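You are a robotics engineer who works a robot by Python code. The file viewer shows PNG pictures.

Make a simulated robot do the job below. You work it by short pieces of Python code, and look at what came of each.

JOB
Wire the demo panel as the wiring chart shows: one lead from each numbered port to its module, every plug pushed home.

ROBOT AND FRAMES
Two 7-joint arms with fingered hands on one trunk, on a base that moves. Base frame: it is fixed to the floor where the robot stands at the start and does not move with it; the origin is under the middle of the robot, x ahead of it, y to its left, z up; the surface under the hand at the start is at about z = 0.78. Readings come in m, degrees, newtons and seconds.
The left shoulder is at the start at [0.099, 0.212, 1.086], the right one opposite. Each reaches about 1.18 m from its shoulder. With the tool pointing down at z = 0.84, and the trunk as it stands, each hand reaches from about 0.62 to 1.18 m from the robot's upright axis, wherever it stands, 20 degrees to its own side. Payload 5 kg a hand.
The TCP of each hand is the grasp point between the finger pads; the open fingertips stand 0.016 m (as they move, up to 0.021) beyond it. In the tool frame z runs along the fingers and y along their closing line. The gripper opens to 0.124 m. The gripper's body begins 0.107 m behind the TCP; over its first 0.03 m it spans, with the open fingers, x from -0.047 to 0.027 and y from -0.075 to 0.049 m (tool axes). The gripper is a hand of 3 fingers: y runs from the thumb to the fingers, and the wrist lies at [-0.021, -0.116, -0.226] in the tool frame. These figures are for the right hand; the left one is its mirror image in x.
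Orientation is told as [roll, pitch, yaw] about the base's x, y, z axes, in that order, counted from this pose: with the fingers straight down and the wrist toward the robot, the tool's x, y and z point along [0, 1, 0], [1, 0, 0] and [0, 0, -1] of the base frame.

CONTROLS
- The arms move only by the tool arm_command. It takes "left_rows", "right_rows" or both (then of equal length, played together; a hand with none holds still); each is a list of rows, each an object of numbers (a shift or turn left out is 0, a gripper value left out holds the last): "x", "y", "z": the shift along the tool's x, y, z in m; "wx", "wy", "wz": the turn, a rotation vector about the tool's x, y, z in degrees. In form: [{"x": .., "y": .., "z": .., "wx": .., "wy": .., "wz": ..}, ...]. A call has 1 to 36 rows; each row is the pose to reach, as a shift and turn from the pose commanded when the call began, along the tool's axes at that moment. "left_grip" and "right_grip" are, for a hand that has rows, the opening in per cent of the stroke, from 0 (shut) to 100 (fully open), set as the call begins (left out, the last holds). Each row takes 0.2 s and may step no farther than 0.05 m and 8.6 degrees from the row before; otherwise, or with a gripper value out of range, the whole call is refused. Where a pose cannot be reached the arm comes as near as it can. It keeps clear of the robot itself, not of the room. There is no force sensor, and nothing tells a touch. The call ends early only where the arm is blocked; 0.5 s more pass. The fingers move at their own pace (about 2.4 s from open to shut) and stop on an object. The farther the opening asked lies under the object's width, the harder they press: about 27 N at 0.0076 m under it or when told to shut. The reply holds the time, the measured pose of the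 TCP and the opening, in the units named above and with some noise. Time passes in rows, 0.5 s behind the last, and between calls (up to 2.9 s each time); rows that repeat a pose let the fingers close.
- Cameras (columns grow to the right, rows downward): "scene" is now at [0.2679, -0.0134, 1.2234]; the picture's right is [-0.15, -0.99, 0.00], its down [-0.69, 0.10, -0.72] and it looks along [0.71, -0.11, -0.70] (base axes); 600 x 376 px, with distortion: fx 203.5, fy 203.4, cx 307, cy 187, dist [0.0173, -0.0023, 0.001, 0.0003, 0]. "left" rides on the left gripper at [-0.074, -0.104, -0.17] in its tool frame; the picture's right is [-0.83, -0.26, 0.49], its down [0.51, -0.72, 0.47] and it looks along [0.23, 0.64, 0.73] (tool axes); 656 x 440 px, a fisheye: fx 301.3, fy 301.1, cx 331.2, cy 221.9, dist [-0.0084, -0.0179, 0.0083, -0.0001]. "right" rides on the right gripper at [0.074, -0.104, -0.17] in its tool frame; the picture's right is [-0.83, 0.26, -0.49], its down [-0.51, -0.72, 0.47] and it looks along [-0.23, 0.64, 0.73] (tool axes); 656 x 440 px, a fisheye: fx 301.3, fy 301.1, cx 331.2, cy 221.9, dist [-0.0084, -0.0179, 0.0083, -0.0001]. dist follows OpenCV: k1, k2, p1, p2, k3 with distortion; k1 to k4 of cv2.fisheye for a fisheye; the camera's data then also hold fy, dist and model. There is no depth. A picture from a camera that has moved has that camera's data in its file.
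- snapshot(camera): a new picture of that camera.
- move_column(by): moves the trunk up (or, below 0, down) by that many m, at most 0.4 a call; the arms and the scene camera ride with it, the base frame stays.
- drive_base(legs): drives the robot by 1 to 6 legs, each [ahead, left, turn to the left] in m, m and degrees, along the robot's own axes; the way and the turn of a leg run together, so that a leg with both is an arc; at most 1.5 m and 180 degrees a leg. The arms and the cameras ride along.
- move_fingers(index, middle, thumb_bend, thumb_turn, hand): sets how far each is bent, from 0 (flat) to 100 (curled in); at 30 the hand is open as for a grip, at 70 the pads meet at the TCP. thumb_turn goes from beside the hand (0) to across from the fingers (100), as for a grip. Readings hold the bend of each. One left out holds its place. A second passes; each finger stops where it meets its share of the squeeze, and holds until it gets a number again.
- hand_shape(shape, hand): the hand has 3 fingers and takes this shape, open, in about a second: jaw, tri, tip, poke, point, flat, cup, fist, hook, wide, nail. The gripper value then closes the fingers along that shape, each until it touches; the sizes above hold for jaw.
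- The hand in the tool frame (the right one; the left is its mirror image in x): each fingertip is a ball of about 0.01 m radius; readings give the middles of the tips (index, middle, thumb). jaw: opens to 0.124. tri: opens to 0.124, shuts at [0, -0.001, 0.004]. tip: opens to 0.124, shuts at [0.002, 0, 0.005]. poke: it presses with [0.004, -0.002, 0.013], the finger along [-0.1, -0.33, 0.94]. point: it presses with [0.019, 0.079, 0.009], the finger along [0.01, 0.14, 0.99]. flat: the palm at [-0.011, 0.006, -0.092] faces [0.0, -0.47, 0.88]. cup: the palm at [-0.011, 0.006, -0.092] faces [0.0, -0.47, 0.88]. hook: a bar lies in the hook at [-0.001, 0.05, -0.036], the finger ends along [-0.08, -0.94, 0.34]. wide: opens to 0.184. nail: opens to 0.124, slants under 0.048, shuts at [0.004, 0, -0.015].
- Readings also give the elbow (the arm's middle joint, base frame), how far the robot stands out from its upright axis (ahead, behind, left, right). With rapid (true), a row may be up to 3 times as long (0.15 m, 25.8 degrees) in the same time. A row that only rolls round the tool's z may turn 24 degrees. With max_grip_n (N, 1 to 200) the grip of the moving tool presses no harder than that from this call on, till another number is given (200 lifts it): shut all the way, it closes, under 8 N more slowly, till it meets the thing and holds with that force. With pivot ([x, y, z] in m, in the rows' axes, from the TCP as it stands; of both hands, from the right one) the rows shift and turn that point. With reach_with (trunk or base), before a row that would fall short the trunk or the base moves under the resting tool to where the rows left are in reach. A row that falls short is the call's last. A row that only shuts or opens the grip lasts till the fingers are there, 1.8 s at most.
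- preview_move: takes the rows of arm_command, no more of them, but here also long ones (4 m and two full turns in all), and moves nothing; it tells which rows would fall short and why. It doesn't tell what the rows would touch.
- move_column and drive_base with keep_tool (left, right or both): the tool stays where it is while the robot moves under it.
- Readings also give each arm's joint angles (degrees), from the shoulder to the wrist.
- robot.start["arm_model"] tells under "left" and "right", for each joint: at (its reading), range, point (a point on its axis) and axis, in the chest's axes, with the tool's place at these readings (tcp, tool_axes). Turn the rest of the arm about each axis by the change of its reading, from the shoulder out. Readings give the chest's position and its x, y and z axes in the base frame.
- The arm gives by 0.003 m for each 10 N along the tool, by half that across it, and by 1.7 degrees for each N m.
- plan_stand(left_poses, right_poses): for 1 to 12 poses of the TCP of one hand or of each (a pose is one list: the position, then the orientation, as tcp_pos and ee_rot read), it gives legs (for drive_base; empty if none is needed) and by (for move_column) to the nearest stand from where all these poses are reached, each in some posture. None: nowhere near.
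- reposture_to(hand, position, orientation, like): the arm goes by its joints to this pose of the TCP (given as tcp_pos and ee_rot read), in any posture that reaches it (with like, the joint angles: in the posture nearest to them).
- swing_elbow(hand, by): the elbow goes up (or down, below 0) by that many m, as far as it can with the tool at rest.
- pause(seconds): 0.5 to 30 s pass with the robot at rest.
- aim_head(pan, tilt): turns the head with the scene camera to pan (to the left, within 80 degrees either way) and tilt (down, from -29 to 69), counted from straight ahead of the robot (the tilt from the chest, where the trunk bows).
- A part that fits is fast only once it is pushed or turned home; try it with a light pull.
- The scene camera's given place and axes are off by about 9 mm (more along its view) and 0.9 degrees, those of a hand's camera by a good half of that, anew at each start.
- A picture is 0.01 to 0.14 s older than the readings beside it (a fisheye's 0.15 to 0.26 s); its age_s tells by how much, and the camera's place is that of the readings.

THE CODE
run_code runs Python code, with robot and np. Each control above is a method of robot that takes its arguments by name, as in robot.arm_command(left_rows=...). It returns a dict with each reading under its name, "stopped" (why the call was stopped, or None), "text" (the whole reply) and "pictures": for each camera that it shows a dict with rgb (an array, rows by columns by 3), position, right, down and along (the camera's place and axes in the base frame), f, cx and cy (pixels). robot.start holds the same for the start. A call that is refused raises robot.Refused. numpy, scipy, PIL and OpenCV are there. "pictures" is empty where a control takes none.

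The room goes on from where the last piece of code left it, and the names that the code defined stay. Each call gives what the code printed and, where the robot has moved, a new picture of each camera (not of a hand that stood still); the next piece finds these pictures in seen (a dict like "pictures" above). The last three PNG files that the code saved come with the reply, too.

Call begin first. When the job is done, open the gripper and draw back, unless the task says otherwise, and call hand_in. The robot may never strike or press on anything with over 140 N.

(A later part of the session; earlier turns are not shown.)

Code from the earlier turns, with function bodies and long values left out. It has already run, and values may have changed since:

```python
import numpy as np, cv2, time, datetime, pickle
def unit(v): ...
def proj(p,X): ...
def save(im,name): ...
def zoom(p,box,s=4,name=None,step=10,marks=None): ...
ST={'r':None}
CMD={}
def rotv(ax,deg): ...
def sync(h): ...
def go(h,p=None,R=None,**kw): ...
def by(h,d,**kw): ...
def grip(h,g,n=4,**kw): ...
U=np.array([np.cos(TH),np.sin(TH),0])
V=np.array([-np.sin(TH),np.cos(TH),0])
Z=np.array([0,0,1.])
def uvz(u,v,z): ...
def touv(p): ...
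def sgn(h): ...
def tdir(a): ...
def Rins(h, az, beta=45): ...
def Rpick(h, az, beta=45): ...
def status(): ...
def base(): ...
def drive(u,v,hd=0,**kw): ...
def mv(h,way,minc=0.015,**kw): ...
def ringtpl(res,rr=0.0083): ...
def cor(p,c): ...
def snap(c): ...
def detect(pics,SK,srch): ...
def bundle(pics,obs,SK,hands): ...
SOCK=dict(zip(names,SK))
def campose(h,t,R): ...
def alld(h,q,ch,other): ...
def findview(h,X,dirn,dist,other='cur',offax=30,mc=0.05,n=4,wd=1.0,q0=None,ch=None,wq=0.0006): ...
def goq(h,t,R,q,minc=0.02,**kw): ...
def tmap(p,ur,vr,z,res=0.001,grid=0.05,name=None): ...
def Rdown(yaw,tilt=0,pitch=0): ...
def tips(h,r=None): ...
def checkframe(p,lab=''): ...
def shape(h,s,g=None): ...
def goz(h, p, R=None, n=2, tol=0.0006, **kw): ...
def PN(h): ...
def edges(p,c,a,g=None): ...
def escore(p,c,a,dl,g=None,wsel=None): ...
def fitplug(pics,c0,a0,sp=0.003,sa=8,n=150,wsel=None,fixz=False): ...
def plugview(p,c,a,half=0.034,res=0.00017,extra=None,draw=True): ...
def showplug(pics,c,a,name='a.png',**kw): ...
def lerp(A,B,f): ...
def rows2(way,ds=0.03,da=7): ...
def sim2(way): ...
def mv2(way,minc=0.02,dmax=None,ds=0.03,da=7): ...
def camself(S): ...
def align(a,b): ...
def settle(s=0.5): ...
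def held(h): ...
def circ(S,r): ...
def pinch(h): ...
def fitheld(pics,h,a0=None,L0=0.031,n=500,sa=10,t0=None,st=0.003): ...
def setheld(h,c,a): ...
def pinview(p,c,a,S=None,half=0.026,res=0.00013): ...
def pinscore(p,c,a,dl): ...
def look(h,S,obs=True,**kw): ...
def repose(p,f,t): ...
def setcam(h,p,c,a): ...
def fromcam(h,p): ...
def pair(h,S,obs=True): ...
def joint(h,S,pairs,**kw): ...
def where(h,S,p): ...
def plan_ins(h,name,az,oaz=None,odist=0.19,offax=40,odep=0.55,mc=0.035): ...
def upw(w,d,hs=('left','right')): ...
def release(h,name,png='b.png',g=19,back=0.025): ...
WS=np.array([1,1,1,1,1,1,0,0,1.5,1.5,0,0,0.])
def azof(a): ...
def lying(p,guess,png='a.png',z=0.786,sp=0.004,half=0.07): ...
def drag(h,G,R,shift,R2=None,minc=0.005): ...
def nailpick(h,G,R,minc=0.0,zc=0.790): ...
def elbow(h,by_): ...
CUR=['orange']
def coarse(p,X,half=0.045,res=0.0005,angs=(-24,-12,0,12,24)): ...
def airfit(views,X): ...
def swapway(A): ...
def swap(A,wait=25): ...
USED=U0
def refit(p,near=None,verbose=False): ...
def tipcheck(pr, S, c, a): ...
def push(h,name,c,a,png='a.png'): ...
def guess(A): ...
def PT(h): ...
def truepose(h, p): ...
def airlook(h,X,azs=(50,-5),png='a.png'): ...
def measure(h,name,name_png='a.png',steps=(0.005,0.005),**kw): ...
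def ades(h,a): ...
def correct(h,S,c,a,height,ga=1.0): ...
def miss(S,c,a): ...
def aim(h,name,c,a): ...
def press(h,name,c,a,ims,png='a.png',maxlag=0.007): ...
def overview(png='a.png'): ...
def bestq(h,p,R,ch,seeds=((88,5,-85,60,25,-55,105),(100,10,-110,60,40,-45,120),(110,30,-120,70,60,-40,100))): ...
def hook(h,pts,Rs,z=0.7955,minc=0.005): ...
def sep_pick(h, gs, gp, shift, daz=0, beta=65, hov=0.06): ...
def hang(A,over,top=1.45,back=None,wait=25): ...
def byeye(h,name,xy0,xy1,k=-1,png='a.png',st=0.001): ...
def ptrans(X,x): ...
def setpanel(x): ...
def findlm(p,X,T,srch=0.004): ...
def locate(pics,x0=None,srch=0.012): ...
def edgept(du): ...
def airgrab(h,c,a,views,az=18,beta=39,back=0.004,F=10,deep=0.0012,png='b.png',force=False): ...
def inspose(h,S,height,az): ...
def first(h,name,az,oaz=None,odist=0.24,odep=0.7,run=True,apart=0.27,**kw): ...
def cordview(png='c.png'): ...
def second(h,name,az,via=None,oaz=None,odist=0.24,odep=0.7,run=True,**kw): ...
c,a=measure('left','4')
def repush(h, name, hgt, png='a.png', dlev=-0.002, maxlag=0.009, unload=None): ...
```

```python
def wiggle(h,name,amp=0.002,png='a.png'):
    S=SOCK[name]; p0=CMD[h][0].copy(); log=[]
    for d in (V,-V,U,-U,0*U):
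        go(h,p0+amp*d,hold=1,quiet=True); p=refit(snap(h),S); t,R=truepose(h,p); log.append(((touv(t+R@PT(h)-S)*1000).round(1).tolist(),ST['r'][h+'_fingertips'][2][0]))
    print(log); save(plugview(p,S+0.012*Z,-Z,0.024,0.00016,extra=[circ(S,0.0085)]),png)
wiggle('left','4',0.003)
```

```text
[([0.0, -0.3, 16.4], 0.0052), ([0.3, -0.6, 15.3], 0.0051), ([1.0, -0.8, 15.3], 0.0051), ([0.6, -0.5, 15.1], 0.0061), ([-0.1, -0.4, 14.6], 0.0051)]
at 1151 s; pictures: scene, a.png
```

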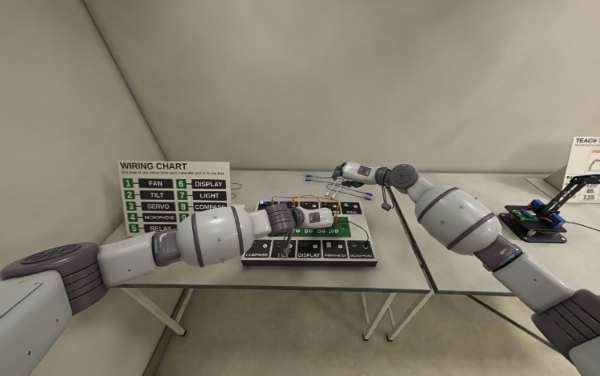

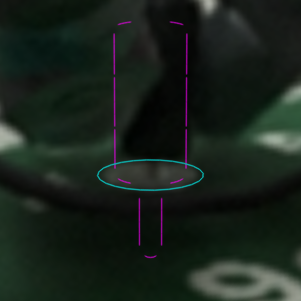

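```python
ST['lag']=0.0075
repush('left','4',0.038,dlev=-0.0015)
```

```text
rolled 1.1
regrip [1.1 0.1 0.2] [[-0.005, 0.0014, 0.0039], [0.0069, 0.0002, -0.0013]] [[-3.8, -7.9, 38.0], [1.6, -4.1, 49.2]]
!! off by 0.0127 0.7
[([-1.8, -2.6, 39.9], 4.8, 0.0045), ([-2.2, -2.0, 36.8], 4.7, 0.0071), ([-2.2, -1.9, 36.1], 7.0, 0.0076), ([-2.6, -2.3, 35.8], 8.7, 0.0076), ([-2.3, -2.7, 35.2], 10.1, 0.0076)]
at 1167 s; pictures: scene, left, a.png
```

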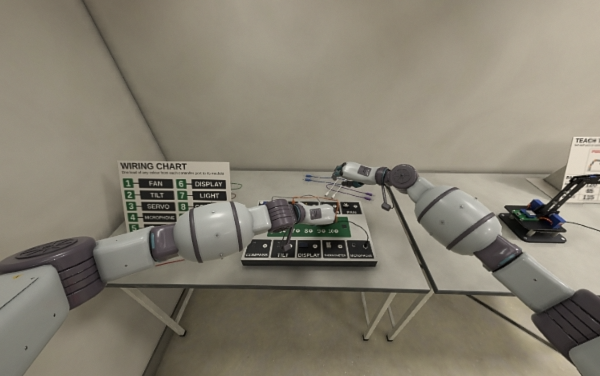

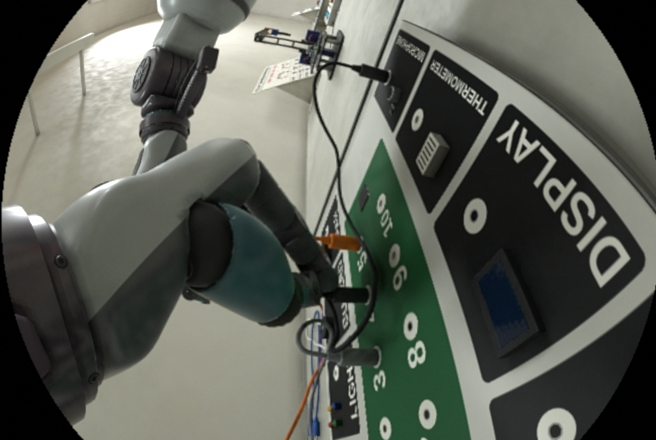

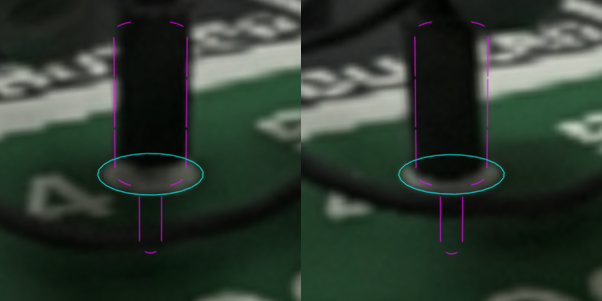

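```python
src=open('lib2.py').read().replace("print('!! off by',round(ep,4),round(ea,1)); sync(h); r['bad']=True; break","print('!! off by',round(ep,4),round(ea,1)); r['bad']=True\n            if r['stopped']: sync(h)\n            break")
open('lib2.py','w').write(src); exec(src[src.index('def path('):src.index('def go(')])
by('left',[0,0,0.014],hold=1,quiet=True)
grip('left',16,n=4,quiet=True); settle(); sync('left'); print(ST['r']['left_fingertips'][::2],touv(pinch('left')-SOCK['4']))
by('left',-0.04*U+0.008*Z,ds=0.008,hold=1,quiet=True)
by('left',-0.015*U+0.035*Z,ds=0.01,hold=1,quiet=True)
USED.add('4'); S=SOCK['4']; pr=pair('left',S)
c,a,s=fitplug(pr,S+0.0125*Z,-Z,sp=0.001,sa=3,wsel=WS); print('seat',(touv(c-S)*1000).round(1),touv(a).round(3),round(s,1))
showplug(pr,S+0.012*Z,-Z,name='b.png',half=0.022,res=0.00014,extra=[circ(S,0.0085)])
```

```text
[[-0.0018, 0.0202, 0.0051], [-0.0008, -0.0208, 0.0042]] [ 9.91981996e-05 -2.15590715e-03  3.94607940e-02]
seat [-0.3  0.1 13.1] [ 0.007 -0.003 -1.   ] 5.6
at 1174 s; pictures: scene, left, b.png
```

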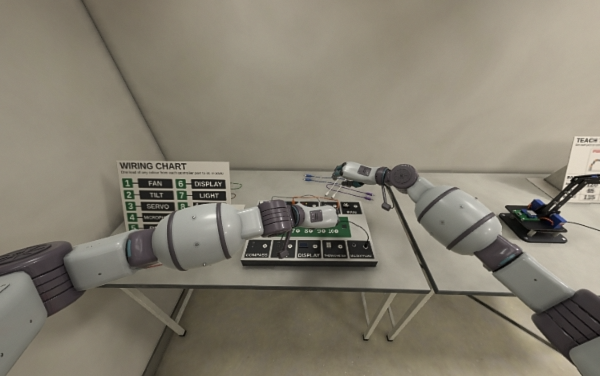

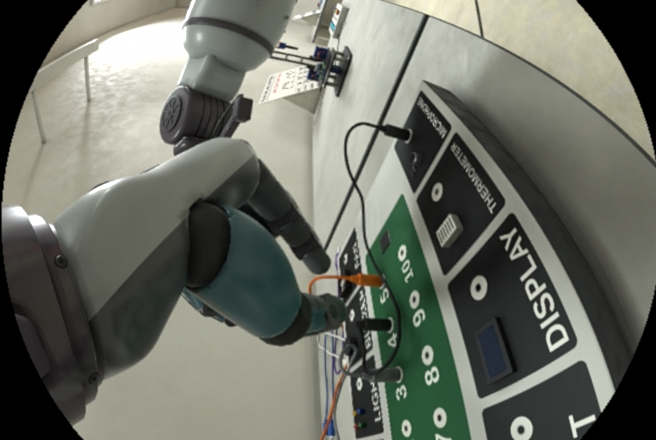

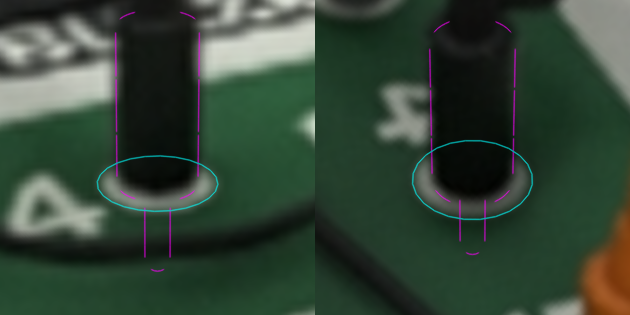

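```python
overview('b.png')
def stepin(u=0.125):
    mv('left',(uvz(base()[0]+0.55,0.0,1.28),Rins('left',-15,55)),quiet=True,minc=0.005)
    dz=1.12-ST['r']['left_elbow'][2]
    if dz<-0.03: elbow('left',dz)
    drive(u,-0.118,0)
mv('right',(uvz(0.66,-0.3,1.15),Rins('right',10,30)),quiet=True,minc=0.005)
stepin(); shape('right','tip',0)
mv('right',[(uvz(0.88,-0.05,1.05),Rdown(30)),(uvz(0.95,0.14,0.92),Rpick('right',105,58))],quiet=True,minc=0.005)
dz=1.13-ST['r']['right_elbow'][2]
if dz>0.03: elbow('right',dz)
status()
R1=Rpick('right',108,58); R2=Rpick('right',95,66)
im=hook('right',[(0.952,0.245),(0.955,0.12),(0.945,0.0),(0.935,-0.10)],[R1,R1,R2,R2])
mv('right',(uvz(0.94,0.02,0.90),Rpick('right',80,62)),quiet=True); settle()
tmap(snap('right'),(0.82,1.08),(-0.15,0.3),0.786,0.0006,0.02,'a.png')
```

```text
mv2 [0.603 0.03  1.201] [111.  64. -78. 118. 104. -45. -70.] [ 0.72  -0.251  1.1  ] [ 87.  44. -53.  95.  91. -68. -68.]
elbow [0.225 0.466 1.13 ] [ 72.   52.8 -19.6 138.8  85.1 -70.3 -52.3] [ 3.6 -0.1  0.7]
base [ 0.126 -0.115 -0.1  ]
elbow [ 0.623 -0.386  1.13 ] [ 90.1  11.  -80.6  72.2  57.9 -41.7  60.4] [ 1.1  0.3 -0.4]
left [ 6.79e-01 -1.00e-03  1.28e+00] [ 72.1  52.8 -19.7 138.9  85.1 -70.3 -52.2] {'camself': (0.035, 'cam')}
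right [0.951 0.141 0.92 ] [ 90.1  11.  -80.6  72.2  57.9 -41.7  60.4] {'chart': (0.105, 'cam'), 'camself': (0.115, 'cam')}
z 0.7974
z 0.7968 [0.954 0.117 0.794]
z 0.7965 [ 0.944 -0.001  0.794]
z 0.7968 [ 0.935 -0.101  0.794]
at 1211 s; pictures: scene, right, left, b.png, a.png
```

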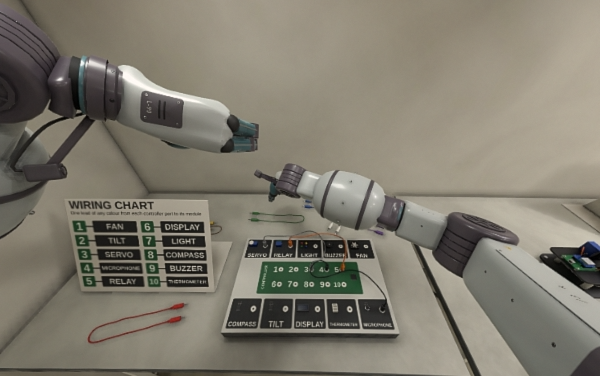

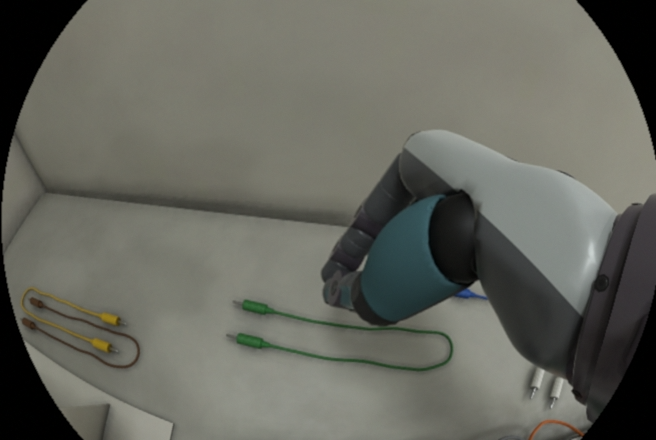

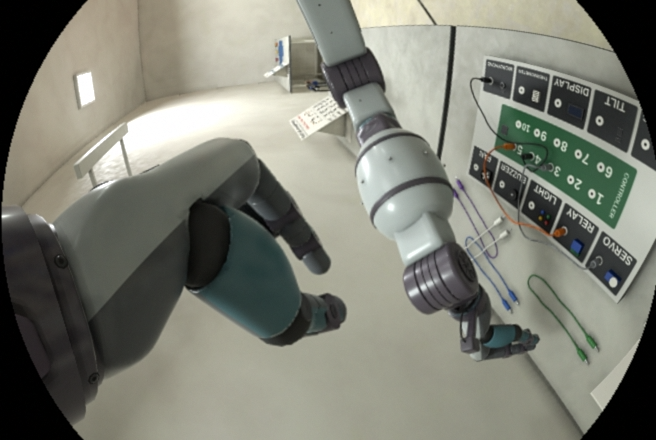

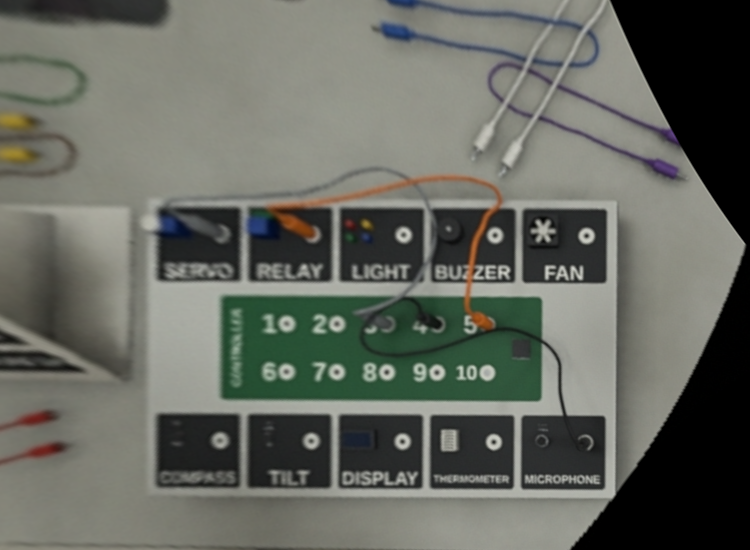

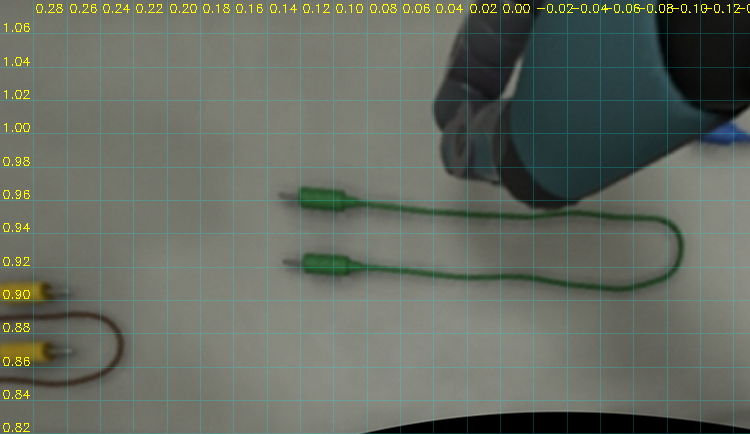

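```python
CUR[0]='green'
def sep_pick(h,gs,gp,shift,daz=0,beta=65,hov=0.06):
    A=snap(h); (Gs,azs),(Gp,azp)=lying(A,[gs,gp],png='b.png',sp=0.003)
    drag(h,Gs,Rpick(h,azs+daz,60),shift)
    mv(h,(Gp+0.09*Z-hov*tdir(azp),Rpick(h,azp+daz,beta)),quiet=True,minc=0.005); settle()
    g=touv(Gp); (Gp2,azp),=lying(snap(h),[(g[0],g[1],azp)],png='b.png',sp=0.002,half=0.06)
    assert np.linalg.norm(Gp2-Gp)<0.012
    nailpick(h,Gp2,Rpick(h,azp+daz,beta))
    save(zoom(snap(h),(280,220,400,320),3,step=0),'b.png')
    f=np.array(ST['r'][h+'_fingertips']); assert f[0,1]-f[2,1]>0.022, 'empty pinch'
sep_pick('right',(0.921,0.105,86),(0.960,0.107,84),uvz(-0.036,0.0,0))
X=hang('right',(0.90,0.06),back=-0.04)
c,a,views=airlook('left',X)
```

```text
plug [0.9214 0.1041 0.786 ] 86.9 5.5
plug [0.9605 0.1066 0.786 ] 84.7 5.4
drag w 0.0087 z 0.7992
plug [0.9624 0.107  0.786 ] 85.2 5.2
tips [[0.9841, 0.1077, 0.7903], [0.9402, 0.1088, 0.7912]]
pick w 0.0063 0.0057 [[0.0055, 0.0109, -0.0147], [0.0027, -0.0155, -0.0169]]
base [-0.042 -0.116 -0.3  ]
hang [ 0.7086 -0.1247  1.0048] [-0.037  0.032 -0.999] 7.43 coarse [1.9, 2.0] [array([-0.2,  0.1]), array([0.2, 0. ])] moved [-4.  1.  3.]
at 1287 s; pictures: scene, right, left, b.png, a.png
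```

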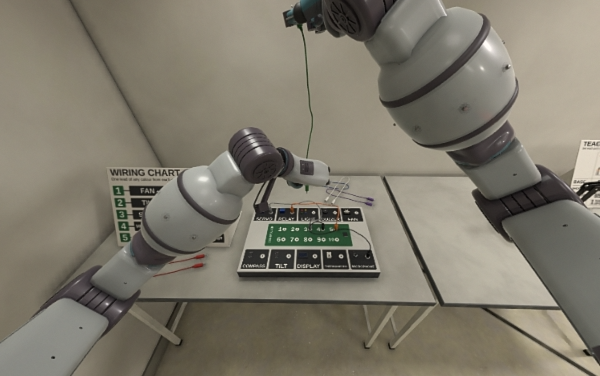

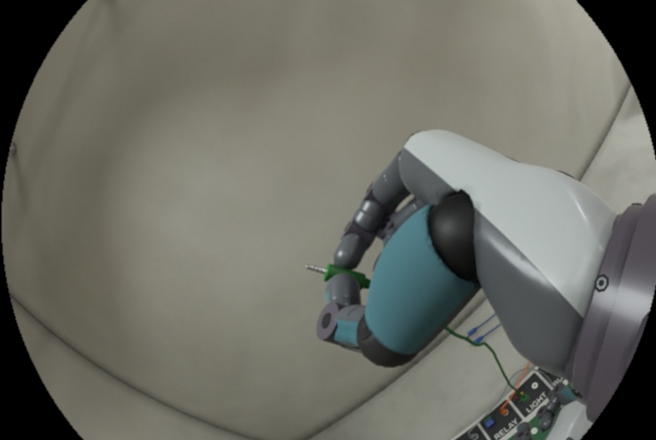

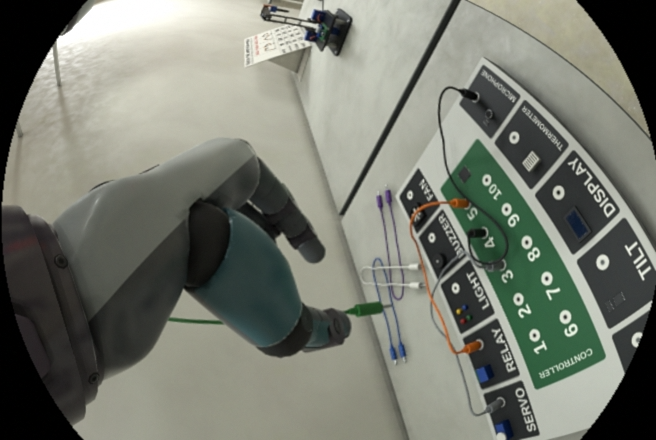

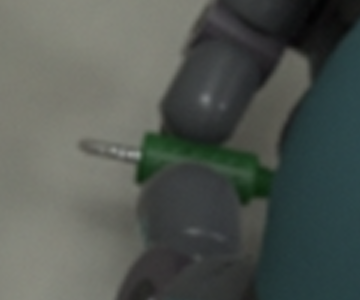

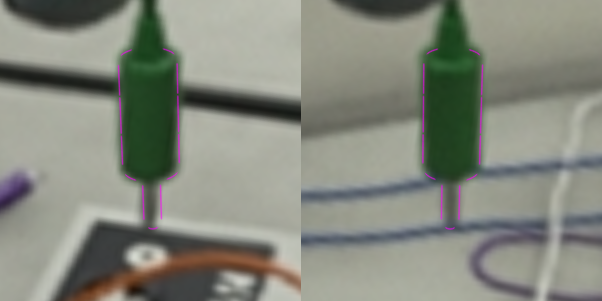

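```python
def cmask(p,name):
    hsv=cv2.cvtColor(p['rgb'],cv2.COLOR_RGB2HSV).astype(int); H,Sa,Va=hsv[...,0]*2,hsv[...,1],hsv[...,2]
    m=dict(orange=(H>8)&(H<35)&(Sa>110)&(Va>60),green=(H>95)&(H<150)&(Sa>90)&(Va>45),yellow=(H>40)&(H<62)&(Sa>110)&(Va>80),red=((H<8)|(H>345))&(Sa>120)&(Va>50),blue=(H>205)&(H<240)&(Sa>90),purple=(H>255)&(H<300)&(Sa>70))[name]
    return cv2.dilate(m.astype(np.uint8),np.ones((3,3)))
def carve(pics,name,box=((0.62,0.9),(-0.36,-0.1),(0.822,0.97)),st=0.003):
    g=np.stack(np.meshgrid(*[np.arange(a,b,st) for a,b in box],indexing='ij'),-1).reshape(-1,3); X=g[:,:1]*U+g[:,1:2]*V+g[:,2:]*Z
    for p in pics:
        m=cmask(p,name); uv=np.round(proj(p,X)).astype(int); ok=(uv[:,0]>=0)&(uv[:,0]<m.shape[1])&(uv[:,1]>=0)&(uv[:,1]<m.shape[0])
        X=X[ok]; uv=uv[ok]; X=X[m[uv[:,1],uv[:,0]]>0]
    return touv(X)
lv=views
airgrab('left',c,a,views)
X=swap('right')
c,a,views=airlook('right',X)
Q=carve(lv+views,'orange')
for u in np.arange(0.67,0.85,0.02):
    m=(abs(Q[:,0]-u)<0.01)&(Q[:,1]<-0.19)
    if m.any(): print(round(u,2),Q[m].mean(0).round(3),Q[m].std(0).round(3))
print(touv(SOCK['BUZZER']))
```

```text
grab left beta 39 seen off [1.4 0.8 0.4] err [-0.8  0.3  0.2] [[-0.0035, 0.0118, 0.0062], [0.0026, -0.0154, 0.0041]]
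mv2 [ 0.74  -0.11   1.409] [ 102.   19.  -31.   66.  119. -102. -118.] [ 0.73  -0.139  1.01 ] [  65.   32.  -36.   95.   95.  -67. -114.]
widths 0.004 0.0044
guess [ 0.729 -0.128  1.008] [ 0.695 -0.112  1.025] 1.2
hang [ 0.6948 -0.1105  1.0258] [-0.261  0.033 -0.965] 6.55 coarse [1.8, 1.7] [array([-0.6, -0.2]), array([ 0.6, -0.1])] moved [0. 2. 1.]
0.67 [ 0.674 -0.237  0.838] [0.003 0.004 0.011]
0.69 [ 0.681 -0.236  0.835] [0.001 0.002 0.007]
0.71 [ 0.71  -0.247  0.886] [0.006 0.002 0.002]
0.73 [ 0.729 -0.249  0.881] [0.005 0.002 0.004]
0.75 [ 0.742 -0.252  0.873] [0.002 0.    0.002]
0.81 [ 0.818 -0.192  0.822] [0. 0. 0.]
[ 0.76525197 -0.24439378  0.81957201]
at 1347 s; pictures: scene, right, left, b.png, a.png
```

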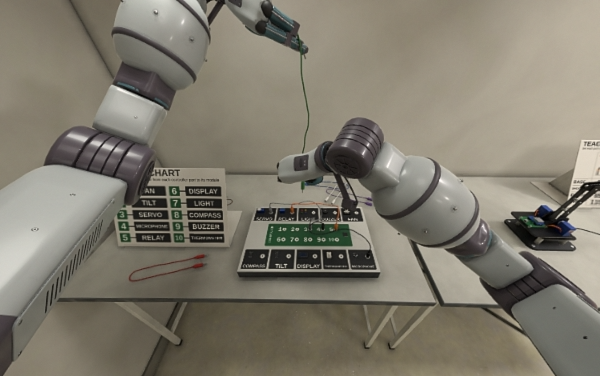

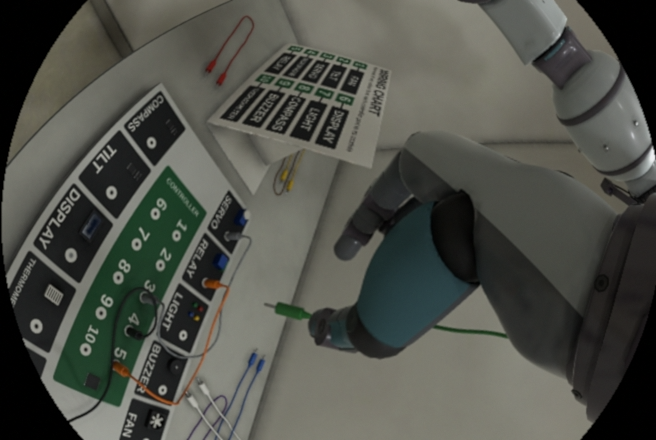

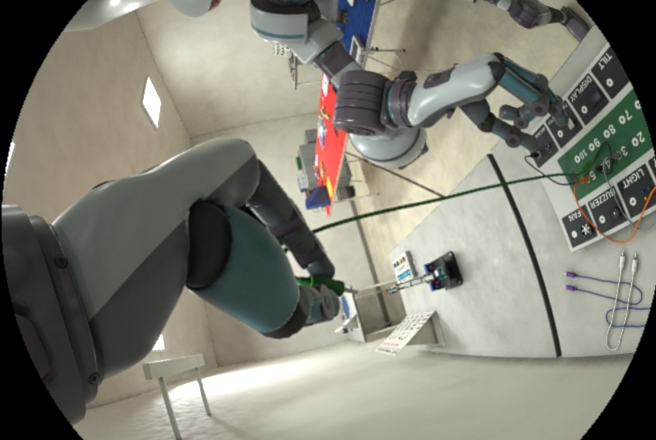

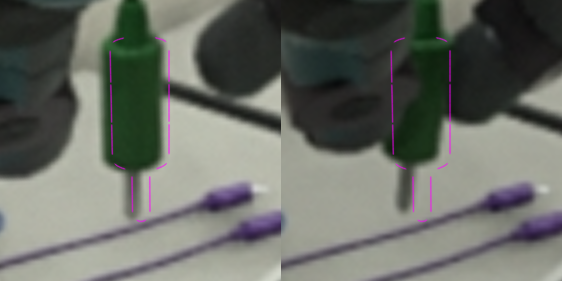

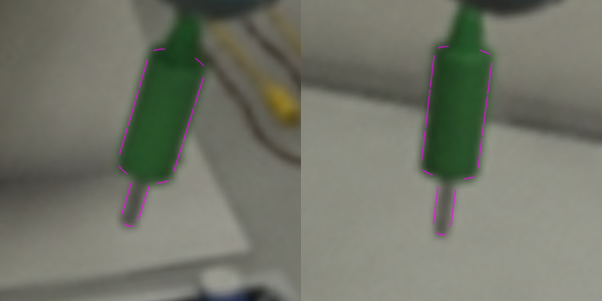

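```python
airgrab('right',c,a,views,az=30)
way=first('right','BUZZER',25,oaz=-45,run=False)
w=way[-1]; t,R=w['right']; off=uvz(-0.027,-0.065,0)
way[-2]['right']=(t+off+0.11*Z,R)
way[-1]=dict(left=w['left'],right=(t+off-0.010*Z,R))
mv2(way,dmax=0.42,minc=0.008)
go('right',t+uvz(-0.027,0,-0.010),ds=0.008,quiet=True); go('right',t-0.004*Z,ds=0.008,hold=1,quiet=True)
c,a=measure('right','BUZZER',steps=(0.004,0.004))
```

```text
grab right beta 45 seen off [-0.1  0.2  0.3] err [-0.1 -0.3  0. ] [[0.0027, 0.0118, 0.0049], [-0.0002, -0.0155, 0.0031]]
ins [  60.   34.  -35.   83.   98.  -64. -112.] 0.0001 {'table': (0.093, 'cam'), 'panel': (0.049, 'flange'), 'camself': (0.05, 'cam')}
view left cost 0.007 dist 0.248 dir [ 0.53 -0.61 -0.59] incam [ 0.67 -0.02  0.75] clear 0.034 [ 61.  23. -44.  95.  41. -27. -44.]
obs tcp [ 0.824 -0.187  0.997]
{'clear': 0.016, 'what': 'left camself:cam row 3', 'ikerr': 0.0, 'jm': {'left': 15, 'right': 31}, 'dmax': 0.351, 'ql': [57.0, 19.0, -37.0, 95.0, 44.0, -31.0, -53.0], 'qr': [60.0, 34.0, -35.0, 83.0, 98.0, -64.0, -112.0]}
mv2 [ 0.825 -0.184  0.999] [ 58.  19. -38.  95.  45. -30. -54.] [ 0.736 -0.31   0.876] [  56.   40.  -32.   84.  102.  -66. -116.]
pin [-1.8 -1.6 20.1] axis [-0.08  -0.055 -0.995] s 3.3 [ 0.3 -0.1  0.1  0.7 -0. ] a_tool [ 0.73 -0.17  0.66]
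[[0.0027, 0.0118, 0.0049], [-0.0003, -0.0147, 0.0031]] 0.0071
at 1371 s; pictures: scene, right, left, b.png, a.png
```

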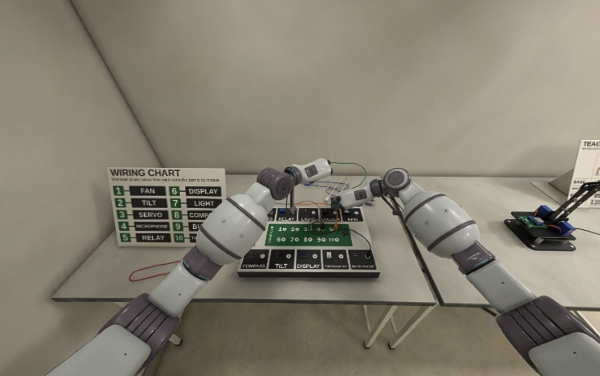

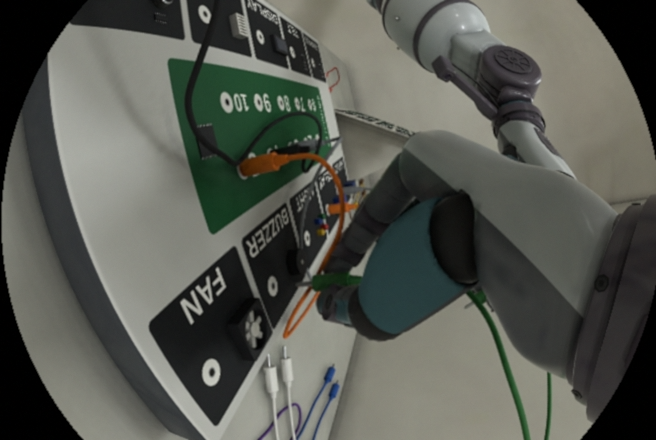

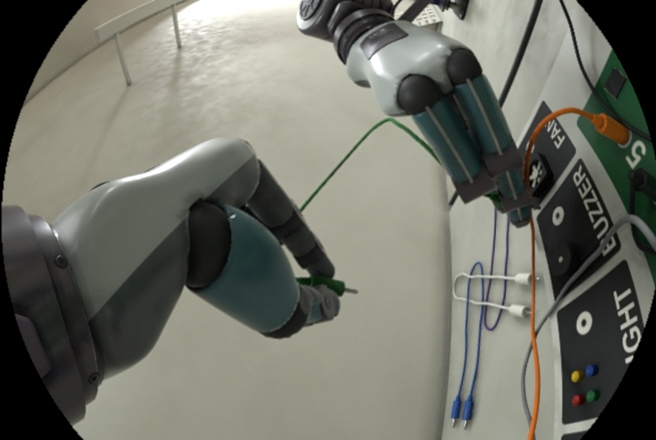

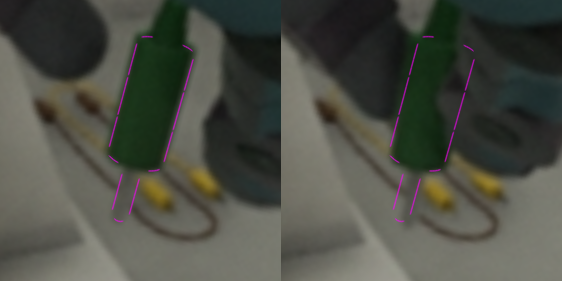

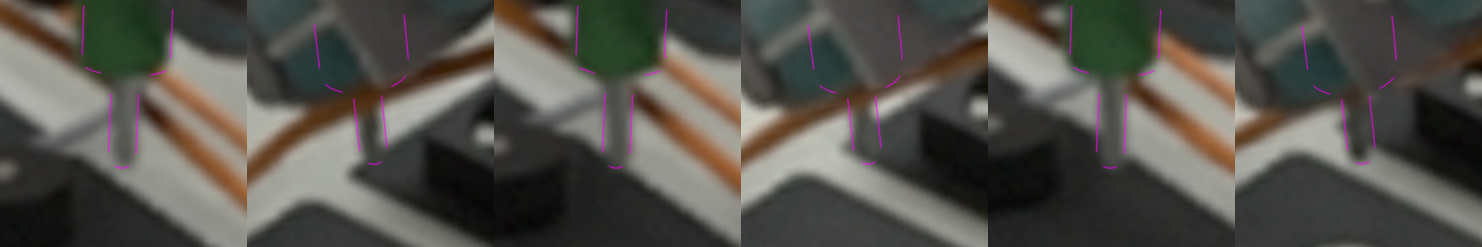

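```python
push('right','BUZZER',c,a)
```

```text
tip [-0.4  0.8  1.1] seen [(0.1, 0.23), (0.8, 0.56)] fix [ 0.6 -0.1] axis [-0.08 -0.03 -1.  ]
swung [-1.8 -1.7  0. ] [ 0.1  0.5 -2.9]
[([0.0, 0.1, -4.6], 0.4, -0.001), ([-0.3, 0.3, -8.0], 2.0, -0.001), ([-0.1, 0.9, -10.7], 4.3, -0.0025), ([0.0, 0.5, -11.8], 7.2, -0.0044), ([0.2, 0.3, -13.1], 8.9, -0.0047), ([-0.2, 0.2, -14.6], 9.4, -0.0057), ([0.3, 0.5, -15.9], 10.1, -0.007)] 0.0052
at 1390 s; pictures: scene, right, a.png
```

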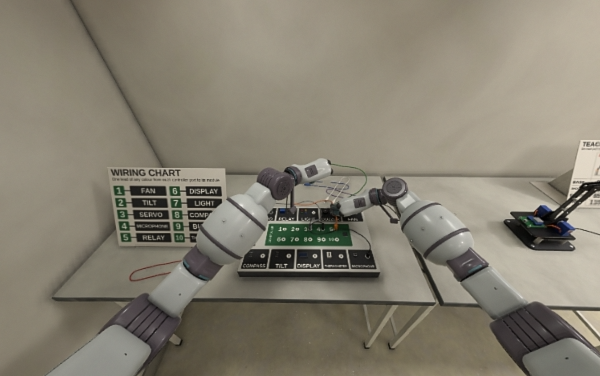

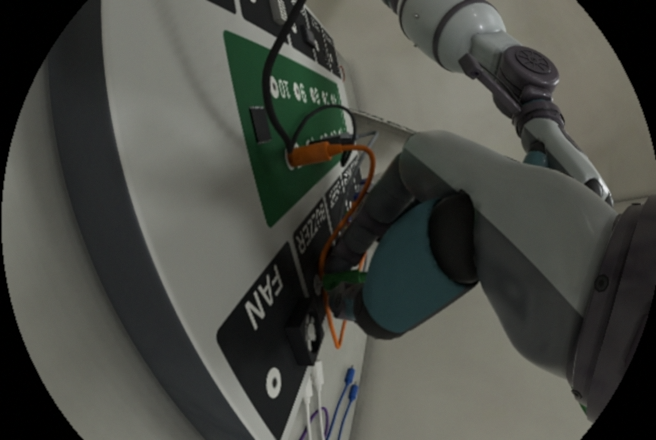

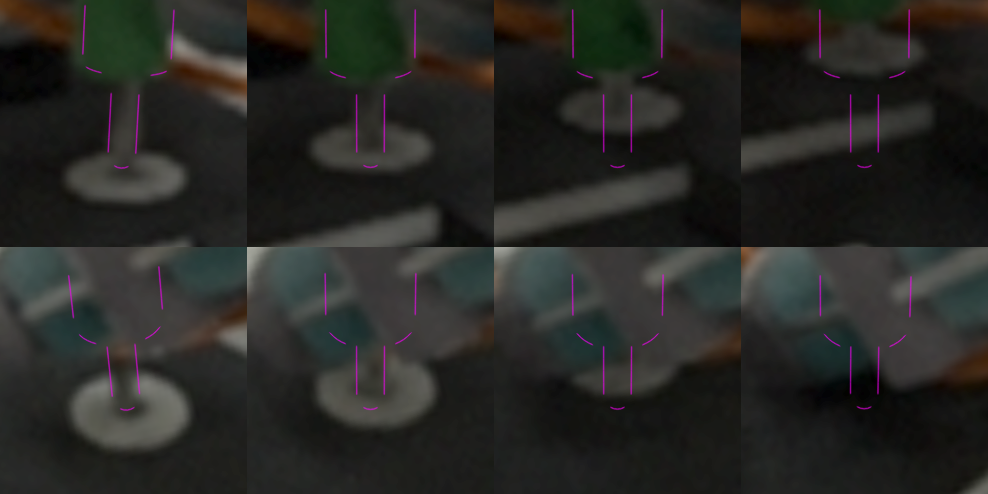

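```python
lib23=r'''
def shoulder(h,name,hgt=0.039,g=4,png='a.png',dlev=-0.001,maxlag=0.009,unload=None):
    S=SOCK[name]
    by(h,[0,0,max(0,ST['lag']-0.0015) if unload is None else unload],hold=1,quiet=True)
    grip(h,15,n=3,quiet=True,max_grip_n=200)
    R=CMD[h][1]; w=R@np.array([-0.0042*sgn(h),-0.026,-0.002]); ax=unit(np.cross(w,Z)); cur=np.degrees(np.arcsin(w[2]/0.0264)); want=np.degrees(np.arcsin(dlev/0.0264))
    Q=rotv(ax,want-cur); P=CMD[h][0]+R@PT(h); go(h,P-Q@R@PT(h)+0.008*Z,Q@R,da=3,ds=0.004,hold=1,quiet=True)
    for k in range(3):
        settle(); p=refit(snap(h),S); t,R=truepose(h,p); e=S+hgt*Z-(t+R@PT(h))
        if np.linalg.norm(e)<0.0007: break
        by(h,e,hold=1,ds=0.004,quiet=True)
    ims=[plugview(p,S+0.012*Z,-Z,0.03,0.0002,extra=[circ(S,0.0085)])]
    grip(h,g,n=5,quiet=True,max_grip_n=15); print('on shoulder',(touv(tips(h)[[0,2]]-S)*1000).round(1).tolist())
    z0=truepose(h,refit(snap(h),S))[0][2]; tot=0; log=[]
    for dz in (0.005,0.004,0.003,0.003,0.002,0.002,0.002):
        by(h,[0,0,-dz],ds=0.002,hold=1,quiet=True); tot+=dz; settle(); p=refit(snap(h),S); t,R=truepose(h,p); lag=t[2]-(z0-tot)
        log.append(((touv(t+R@PT(h)-S)*1000).round(1).tolist(),round(float(lag)*1000,1),round(ST['r'][h+'_fingertips'][0][1]-ST['r'][h+'_fingertips'][2][1],3)))
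        if lag>maxlag or z0-t[2]>0.013: break
    print(log); ST['lag']=lag
    ims.append(plugview(p,S+0.012*Z,-Z,0.03,0.0002,extra=[circ(S,0.0085)])); save(np.hstack(ims),png)
def release(h,name,png='b.png',g=17,back=0.03):
    S=SOCK[name]; zt=CMD[h][1][:,2]; d=unit([zt[0],zt[1],0])
    by(h,[0,0,max(0,ST['lag']-0.002)],hold=1,quiet=True)
    grip(h,g,n=3,quiet=True,max_grip_n=200)
    up=max(0,0.04-(pinch(h)-S)[2])
    by(h,-back*d+up*0.7*Z,ds=0.008,quiet=True)
    by(h,-0.012*d+(0.037+0.3*up)*Z,ds=0.015,quiet=True)
    USED.add(name); pr=pair(h,S)
    c,a,s=fitplug(pr,S+0.013*Z,-Z,sp=0.0007,sa=2,wsel=WS); print('seat',name,(touv(c-S)*1000).round(1),touv(a).round(3),round(s,1))
    showplug(pr,S+0.013*Z,-Z,name=png,half=0.022,res=0.00016,extra=[circ(S,0.0085)])
'''
open('lib23.py','w').write(lib23); exec(lib23)
shoulder('right','BUZZER')
```

```text
on shoulder [[-5.4, 11.1, 42.0], [7.2, -7.4, 40.8]]
[([-0.0, -0.4, 38.0], 3.2, 0.022), ([0.5, -0.3, 33.2], 2.5, 0.022), ([0.5, -0.2, 32.0], 4.3, 0.022), ([0.4, -0.2, 30.4], 5.6, 0.024), ([1.1, 0.2, 22.7], -0.0, 0.027)]
at 1408 s; pictures: scene, right, a.png
```

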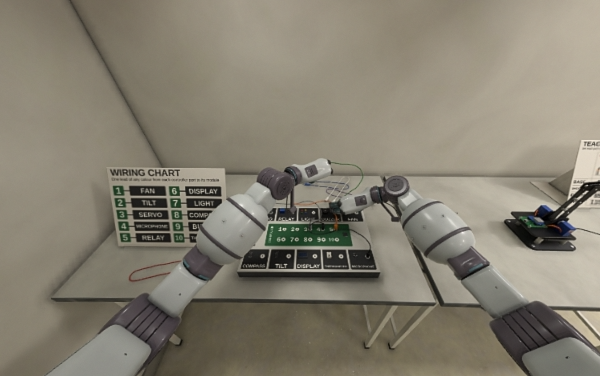

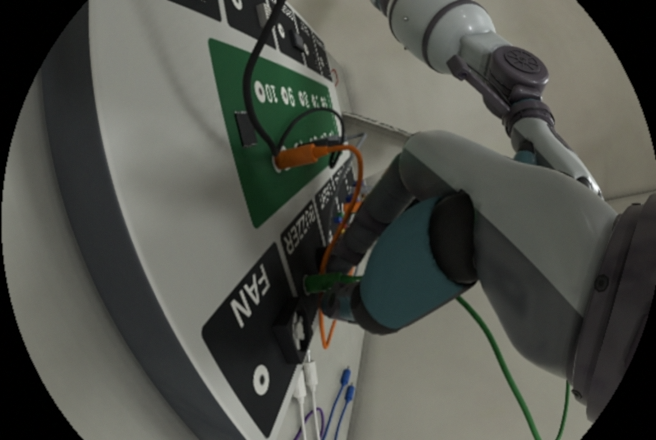

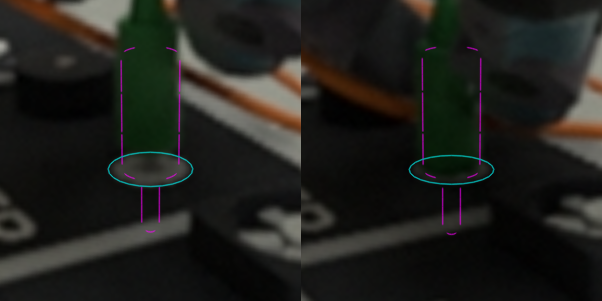

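```python
import inspect
status()
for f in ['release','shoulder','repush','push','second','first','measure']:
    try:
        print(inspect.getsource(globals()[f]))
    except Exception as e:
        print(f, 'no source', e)
```

```text
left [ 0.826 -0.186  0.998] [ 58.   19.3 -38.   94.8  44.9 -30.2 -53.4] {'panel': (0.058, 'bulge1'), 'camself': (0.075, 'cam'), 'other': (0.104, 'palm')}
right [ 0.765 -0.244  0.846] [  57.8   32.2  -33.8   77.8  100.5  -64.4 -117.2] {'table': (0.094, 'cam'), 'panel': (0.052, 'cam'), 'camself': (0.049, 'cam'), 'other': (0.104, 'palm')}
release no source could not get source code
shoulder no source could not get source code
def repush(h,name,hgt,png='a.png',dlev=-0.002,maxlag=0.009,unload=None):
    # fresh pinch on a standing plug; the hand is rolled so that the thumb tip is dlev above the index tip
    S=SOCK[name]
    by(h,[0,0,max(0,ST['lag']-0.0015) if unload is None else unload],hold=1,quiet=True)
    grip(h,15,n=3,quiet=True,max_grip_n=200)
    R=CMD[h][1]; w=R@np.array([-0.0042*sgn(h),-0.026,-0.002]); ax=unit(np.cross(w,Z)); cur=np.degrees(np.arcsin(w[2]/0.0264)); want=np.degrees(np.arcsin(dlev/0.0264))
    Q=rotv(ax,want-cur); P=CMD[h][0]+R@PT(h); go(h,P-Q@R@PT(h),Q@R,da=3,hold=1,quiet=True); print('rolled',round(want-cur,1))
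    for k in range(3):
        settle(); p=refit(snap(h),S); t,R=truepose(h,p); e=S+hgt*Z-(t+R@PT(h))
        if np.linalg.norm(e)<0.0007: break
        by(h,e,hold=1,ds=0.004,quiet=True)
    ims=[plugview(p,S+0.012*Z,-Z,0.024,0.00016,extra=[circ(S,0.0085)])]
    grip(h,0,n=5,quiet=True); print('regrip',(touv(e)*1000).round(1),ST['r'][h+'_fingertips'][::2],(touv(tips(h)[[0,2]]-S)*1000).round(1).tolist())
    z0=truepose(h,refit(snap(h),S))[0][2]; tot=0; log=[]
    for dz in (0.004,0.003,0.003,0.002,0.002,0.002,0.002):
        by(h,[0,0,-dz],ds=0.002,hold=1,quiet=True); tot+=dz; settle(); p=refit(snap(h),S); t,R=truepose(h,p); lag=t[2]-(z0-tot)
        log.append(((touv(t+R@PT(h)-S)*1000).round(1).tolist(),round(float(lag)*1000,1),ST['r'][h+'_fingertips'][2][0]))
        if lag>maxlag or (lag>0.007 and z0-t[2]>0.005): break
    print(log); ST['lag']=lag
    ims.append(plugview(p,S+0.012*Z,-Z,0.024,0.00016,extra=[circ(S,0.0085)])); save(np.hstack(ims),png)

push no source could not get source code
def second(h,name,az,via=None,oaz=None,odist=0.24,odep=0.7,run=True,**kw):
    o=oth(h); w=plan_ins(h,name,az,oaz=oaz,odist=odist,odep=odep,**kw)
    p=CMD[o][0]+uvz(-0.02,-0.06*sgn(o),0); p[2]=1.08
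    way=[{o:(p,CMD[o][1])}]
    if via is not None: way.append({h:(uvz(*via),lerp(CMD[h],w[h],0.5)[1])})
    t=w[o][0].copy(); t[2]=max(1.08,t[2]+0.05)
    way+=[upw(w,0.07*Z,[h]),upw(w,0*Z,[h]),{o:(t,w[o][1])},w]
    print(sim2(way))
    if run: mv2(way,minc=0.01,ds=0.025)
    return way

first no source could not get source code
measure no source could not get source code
at 1408 s; pictures: none, as the robot has not moved
```

```python
r=release('right','BUZZER'); print(r)
import subprocess
print(subprocess.run("ls -la lib*.py; grep -n '^def ' lib*.py | tail -80",shell=True,capture_output=True,text=True).stdout)
```

```text
seat BUZZER [-0.5  0.1 13.2] [ 0.009  0.004 -1.   ] 3.8
None
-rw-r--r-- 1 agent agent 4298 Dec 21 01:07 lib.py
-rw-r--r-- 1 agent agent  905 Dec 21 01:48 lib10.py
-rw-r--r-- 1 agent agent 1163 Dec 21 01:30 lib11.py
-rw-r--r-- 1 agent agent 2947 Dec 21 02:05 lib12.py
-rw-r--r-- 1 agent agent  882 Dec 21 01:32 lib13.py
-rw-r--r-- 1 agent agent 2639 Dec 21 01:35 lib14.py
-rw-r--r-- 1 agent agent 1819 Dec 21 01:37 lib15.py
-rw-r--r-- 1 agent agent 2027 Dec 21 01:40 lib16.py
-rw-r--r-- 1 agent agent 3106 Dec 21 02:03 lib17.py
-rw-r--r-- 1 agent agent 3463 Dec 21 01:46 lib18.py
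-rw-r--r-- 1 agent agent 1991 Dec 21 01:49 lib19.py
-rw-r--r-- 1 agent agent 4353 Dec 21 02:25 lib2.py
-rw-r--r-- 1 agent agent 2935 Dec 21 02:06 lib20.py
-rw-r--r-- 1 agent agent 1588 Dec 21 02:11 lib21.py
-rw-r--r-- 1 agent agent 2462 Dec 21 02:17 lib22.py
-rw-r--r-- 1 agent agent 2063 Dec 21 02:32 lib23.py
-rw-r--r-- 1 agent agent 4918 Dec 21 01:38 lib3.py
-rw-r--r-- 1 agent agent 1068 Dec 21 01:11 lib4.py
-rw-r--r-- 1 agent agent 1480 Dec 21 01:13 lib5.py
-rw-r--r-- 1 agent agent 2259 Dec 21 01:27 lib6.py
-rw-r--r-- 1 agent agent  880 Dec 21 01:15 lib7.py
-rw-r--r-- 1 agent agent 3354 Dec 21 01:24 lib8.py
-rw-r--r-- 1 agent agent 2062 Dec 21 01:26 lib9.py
lib18.py:40:def press(h,name,c,a,ims,png='a.png',maxlag=0.007):
lib18.py:50:def push(h,name,c,a,png='a.png'):
lib19.py:2:def PT(h): return np.array([0.0013*sgn(h),-0.0011,0.004])
lib19.py:3:def truepose(h,p):
lib19.py:7:def airlook(h,X,azs=(50,-5),png='a.png'):
lib19.py:13:def airgrab(h,c,a,views,az=18,beta=39,back=0.004,F=8,deep=0.001,png='b.png'):
lib19.py:29:def measure(h,name,name_png='a.png',steps=(0.005,0.005),**kw):
lib2.py:5:def keep(r):
lib2.py:9:def meas(h,r=None):
lib2.py:11:def joints(h,r=None): return np.array((r or ST['r'])[h+'_joint angles'],float)
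lib2.py:12:def chest(r=None):
lib2.py:14:def rotv(ax,deg): return Rot.from_rotvec(unit(ax)*np.radians(deg)).as_matrix()
lib2.py:15:def _rod(a,t):
lib2.py:18:def fk(h,q,ch=None):
lib2.py:26:def ik(h,p,R,q0,ch=None,it=60,mg=3):
lib2.py:42:def sync(h): CMD[h]=meas(h)
lib2.py:43:def mkrows(p0,Ra,way,ds=0.04,da=7.0):
lib2.py:52:def rel(p0,Ra,rows):
lib2.py:58:def ang(Ra,Rb): return np.degrees(np.linalg.norm(Rot.from_matrix(Ra.T@Rb).as_rotvec()))
lib2.py:59:def path(h,way,grip=None,ds=0.04,da=7.0,hold=0,quiet=False,**kw):
lib2.py:77:def go(h,p=None,R=None,**kw):
lib2.py:79:def by(h,d,**kw): return go(h,CMD[h][0]+np.array(d,float),**kw)
lib2.py:80:def grip(h,g,n=4,**kw): return go(h,grip=g,hold=n,**kw)
lib2.py:81:def snap(c): return robot.snapshot(camera=c)['pictures'][c]
lib2.py:82:def preview(h,way):
lib2.py:86:def uvz(u,v,z): return u*U+v*V+z*Z
lib2.py:87:def touv(p): p=np.asarray(p); return np.stack([p@U,p@V,p@Z],-1)
lib20.py:3:def ades(h,a):
lib20.py:6:def correct(h,S,c,a,height,ga=1.0):
lib20.py:12:def miss(S,c,a):
lib20.py:14:def aim(h,name,c,a):
lib20.py:28:def press(h,name,c,a,ims,png='a.png',maxlag=0.007):
lib21.py:2:def ptrans(X,x): return PC+uvz(x[0],x[1],0)+(np.asarray(X)-PC)@rotv(Z,x[2]).T
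lib21.py:3:def setpanel(x):
lib21.py:7:def findlm(p,X,T,srch=0.004):
lib21.py:16:def locate(pics,x0=None,srch=0.012):
lib22.py:2:def airgrab(h,c,a,views,az=18,beta=39,back=0.004,F=10,deep=0.0012,png='b.png',force=False):
lib22.py:23:def inspose(h,S,height,az):
lib22.py:27:def first(h,name,az,oaz=None,odist=0.24,odep=0.7,run=True,apart=0.27,**kw):
lib23.py:2:def shoulder(h,name,hgt=0.039,g=4,png='a.png',dlev=-0.001,maxlag=0.009,unload=None):
lib23.py:21:def release(h,name,png='b.png',g=17,back=0.03):
lib3.py:3:def sgn(h): return 1 if h=='right' else -1
lib3.py:6:def spheres(h,q,ch=None):
lib3.py:13:def dbox(P,lo,hi):
lib3.py:15:def dseg2(P,a,b):
lib3.py:18:def envd(S):
lib3.py:31:def clear(h,q,ch=None,other=None,detail=False):
lib3.py:42:def oth(h): return 'left' if h=='right' else 'right'
lib3.py:43:def osph(h): return spheres(oth(h),joints(oth(h)))
lib3.py:44:def jm(h,q):
lib3.py:47:def sols(h,p,R,ch=None,other=None,n=16,q0=None,near=0.0):
lib3.py:58:def simway(h,way,q=None,start=None,ch=None,other='cur'):
lib3.py:66:def mkchest(u,v,head,col):
lib3.py:69:def tdir(a): a=np.radians(a); return np.cos(a)*U+np.sin(a)*V
lib3.py:70:def Rins(h,az,beta=45):
lib3.py:75:def Rpick(h,az,beta=45):
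lib3.py:80:def status():
lib3.py:83:def camself(S): return float((np.linalg.norm(S[4:7,:3]-S[14,:3],axis=1)-S[4:7,3]).min()-0.012)
lib4.py:2:def Rt(r,p,y): return rpy2R([r,p,y+np.degrees(TH)])
lib4.py:4:def mv(h,way,minc=0.015,**kw):
lib4.py:11:def rep(h,p,R,q=None,minc=0.02,**kw):
lib5.py:2:def patch(p,X,half=0.016,res=0.0002,e1=None,e2=None):
lib5.py:8:def ringtpl(res,rr=0.0083):
lib5.py:11:def findring(p,X,srch=0.006,res=0.0003):
lib5.py:21:def cor(p,c):
lib5.py:26:def snap(c):
lib6.py:7:def campose(h,t,R): return t+R@_cm[h][0],R@_cm[h][1]
lib6.py:8:def alld(h,q,ch,other):
lib6.py:19:def findview(h,X,dirn,dist,other='cur',offax=30,mc=0.05,n=4,wd=1.0,q0=None,ch=None,wq=0.0006):
lib6.py:34:def goq(h,t,R,q,minc=0.02,**kw):
lib7.py:2:def tmap(p,ur,vr,z,res=0.001,grid=0.05,name=None):
lib8.py:5:def edges(p,c,a,g=None):
lib8.py:22:def escore(p,c,a,dl,g=None,wsel=None):
lib8.py:32:def fitplug(pics,c0,a0,sp=0.003,sa=8,n=150,wsel=None,fixz=False):
lib8.py:45:def plugview(p,c,a,half=0.034,res=0.00017,extra=None,draw=True):
lib8.py:57:def showplug(pics,c,a,name='a.png',**kw): save(np.hstack([plugview(p,c,a,**kw) for p in pics]),name)
lib9.py:2:def lerp(A,B,f):
lib9.py:4:def rows2(way,ds=0.03,da=7):
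lib9.py:11:def sim2(way):
lib9.py:20:def mv2(way,minc=0.02,dmax=None,ds=0.03,da=7):
at 1414 s; pictures: scene, right, b.png
```

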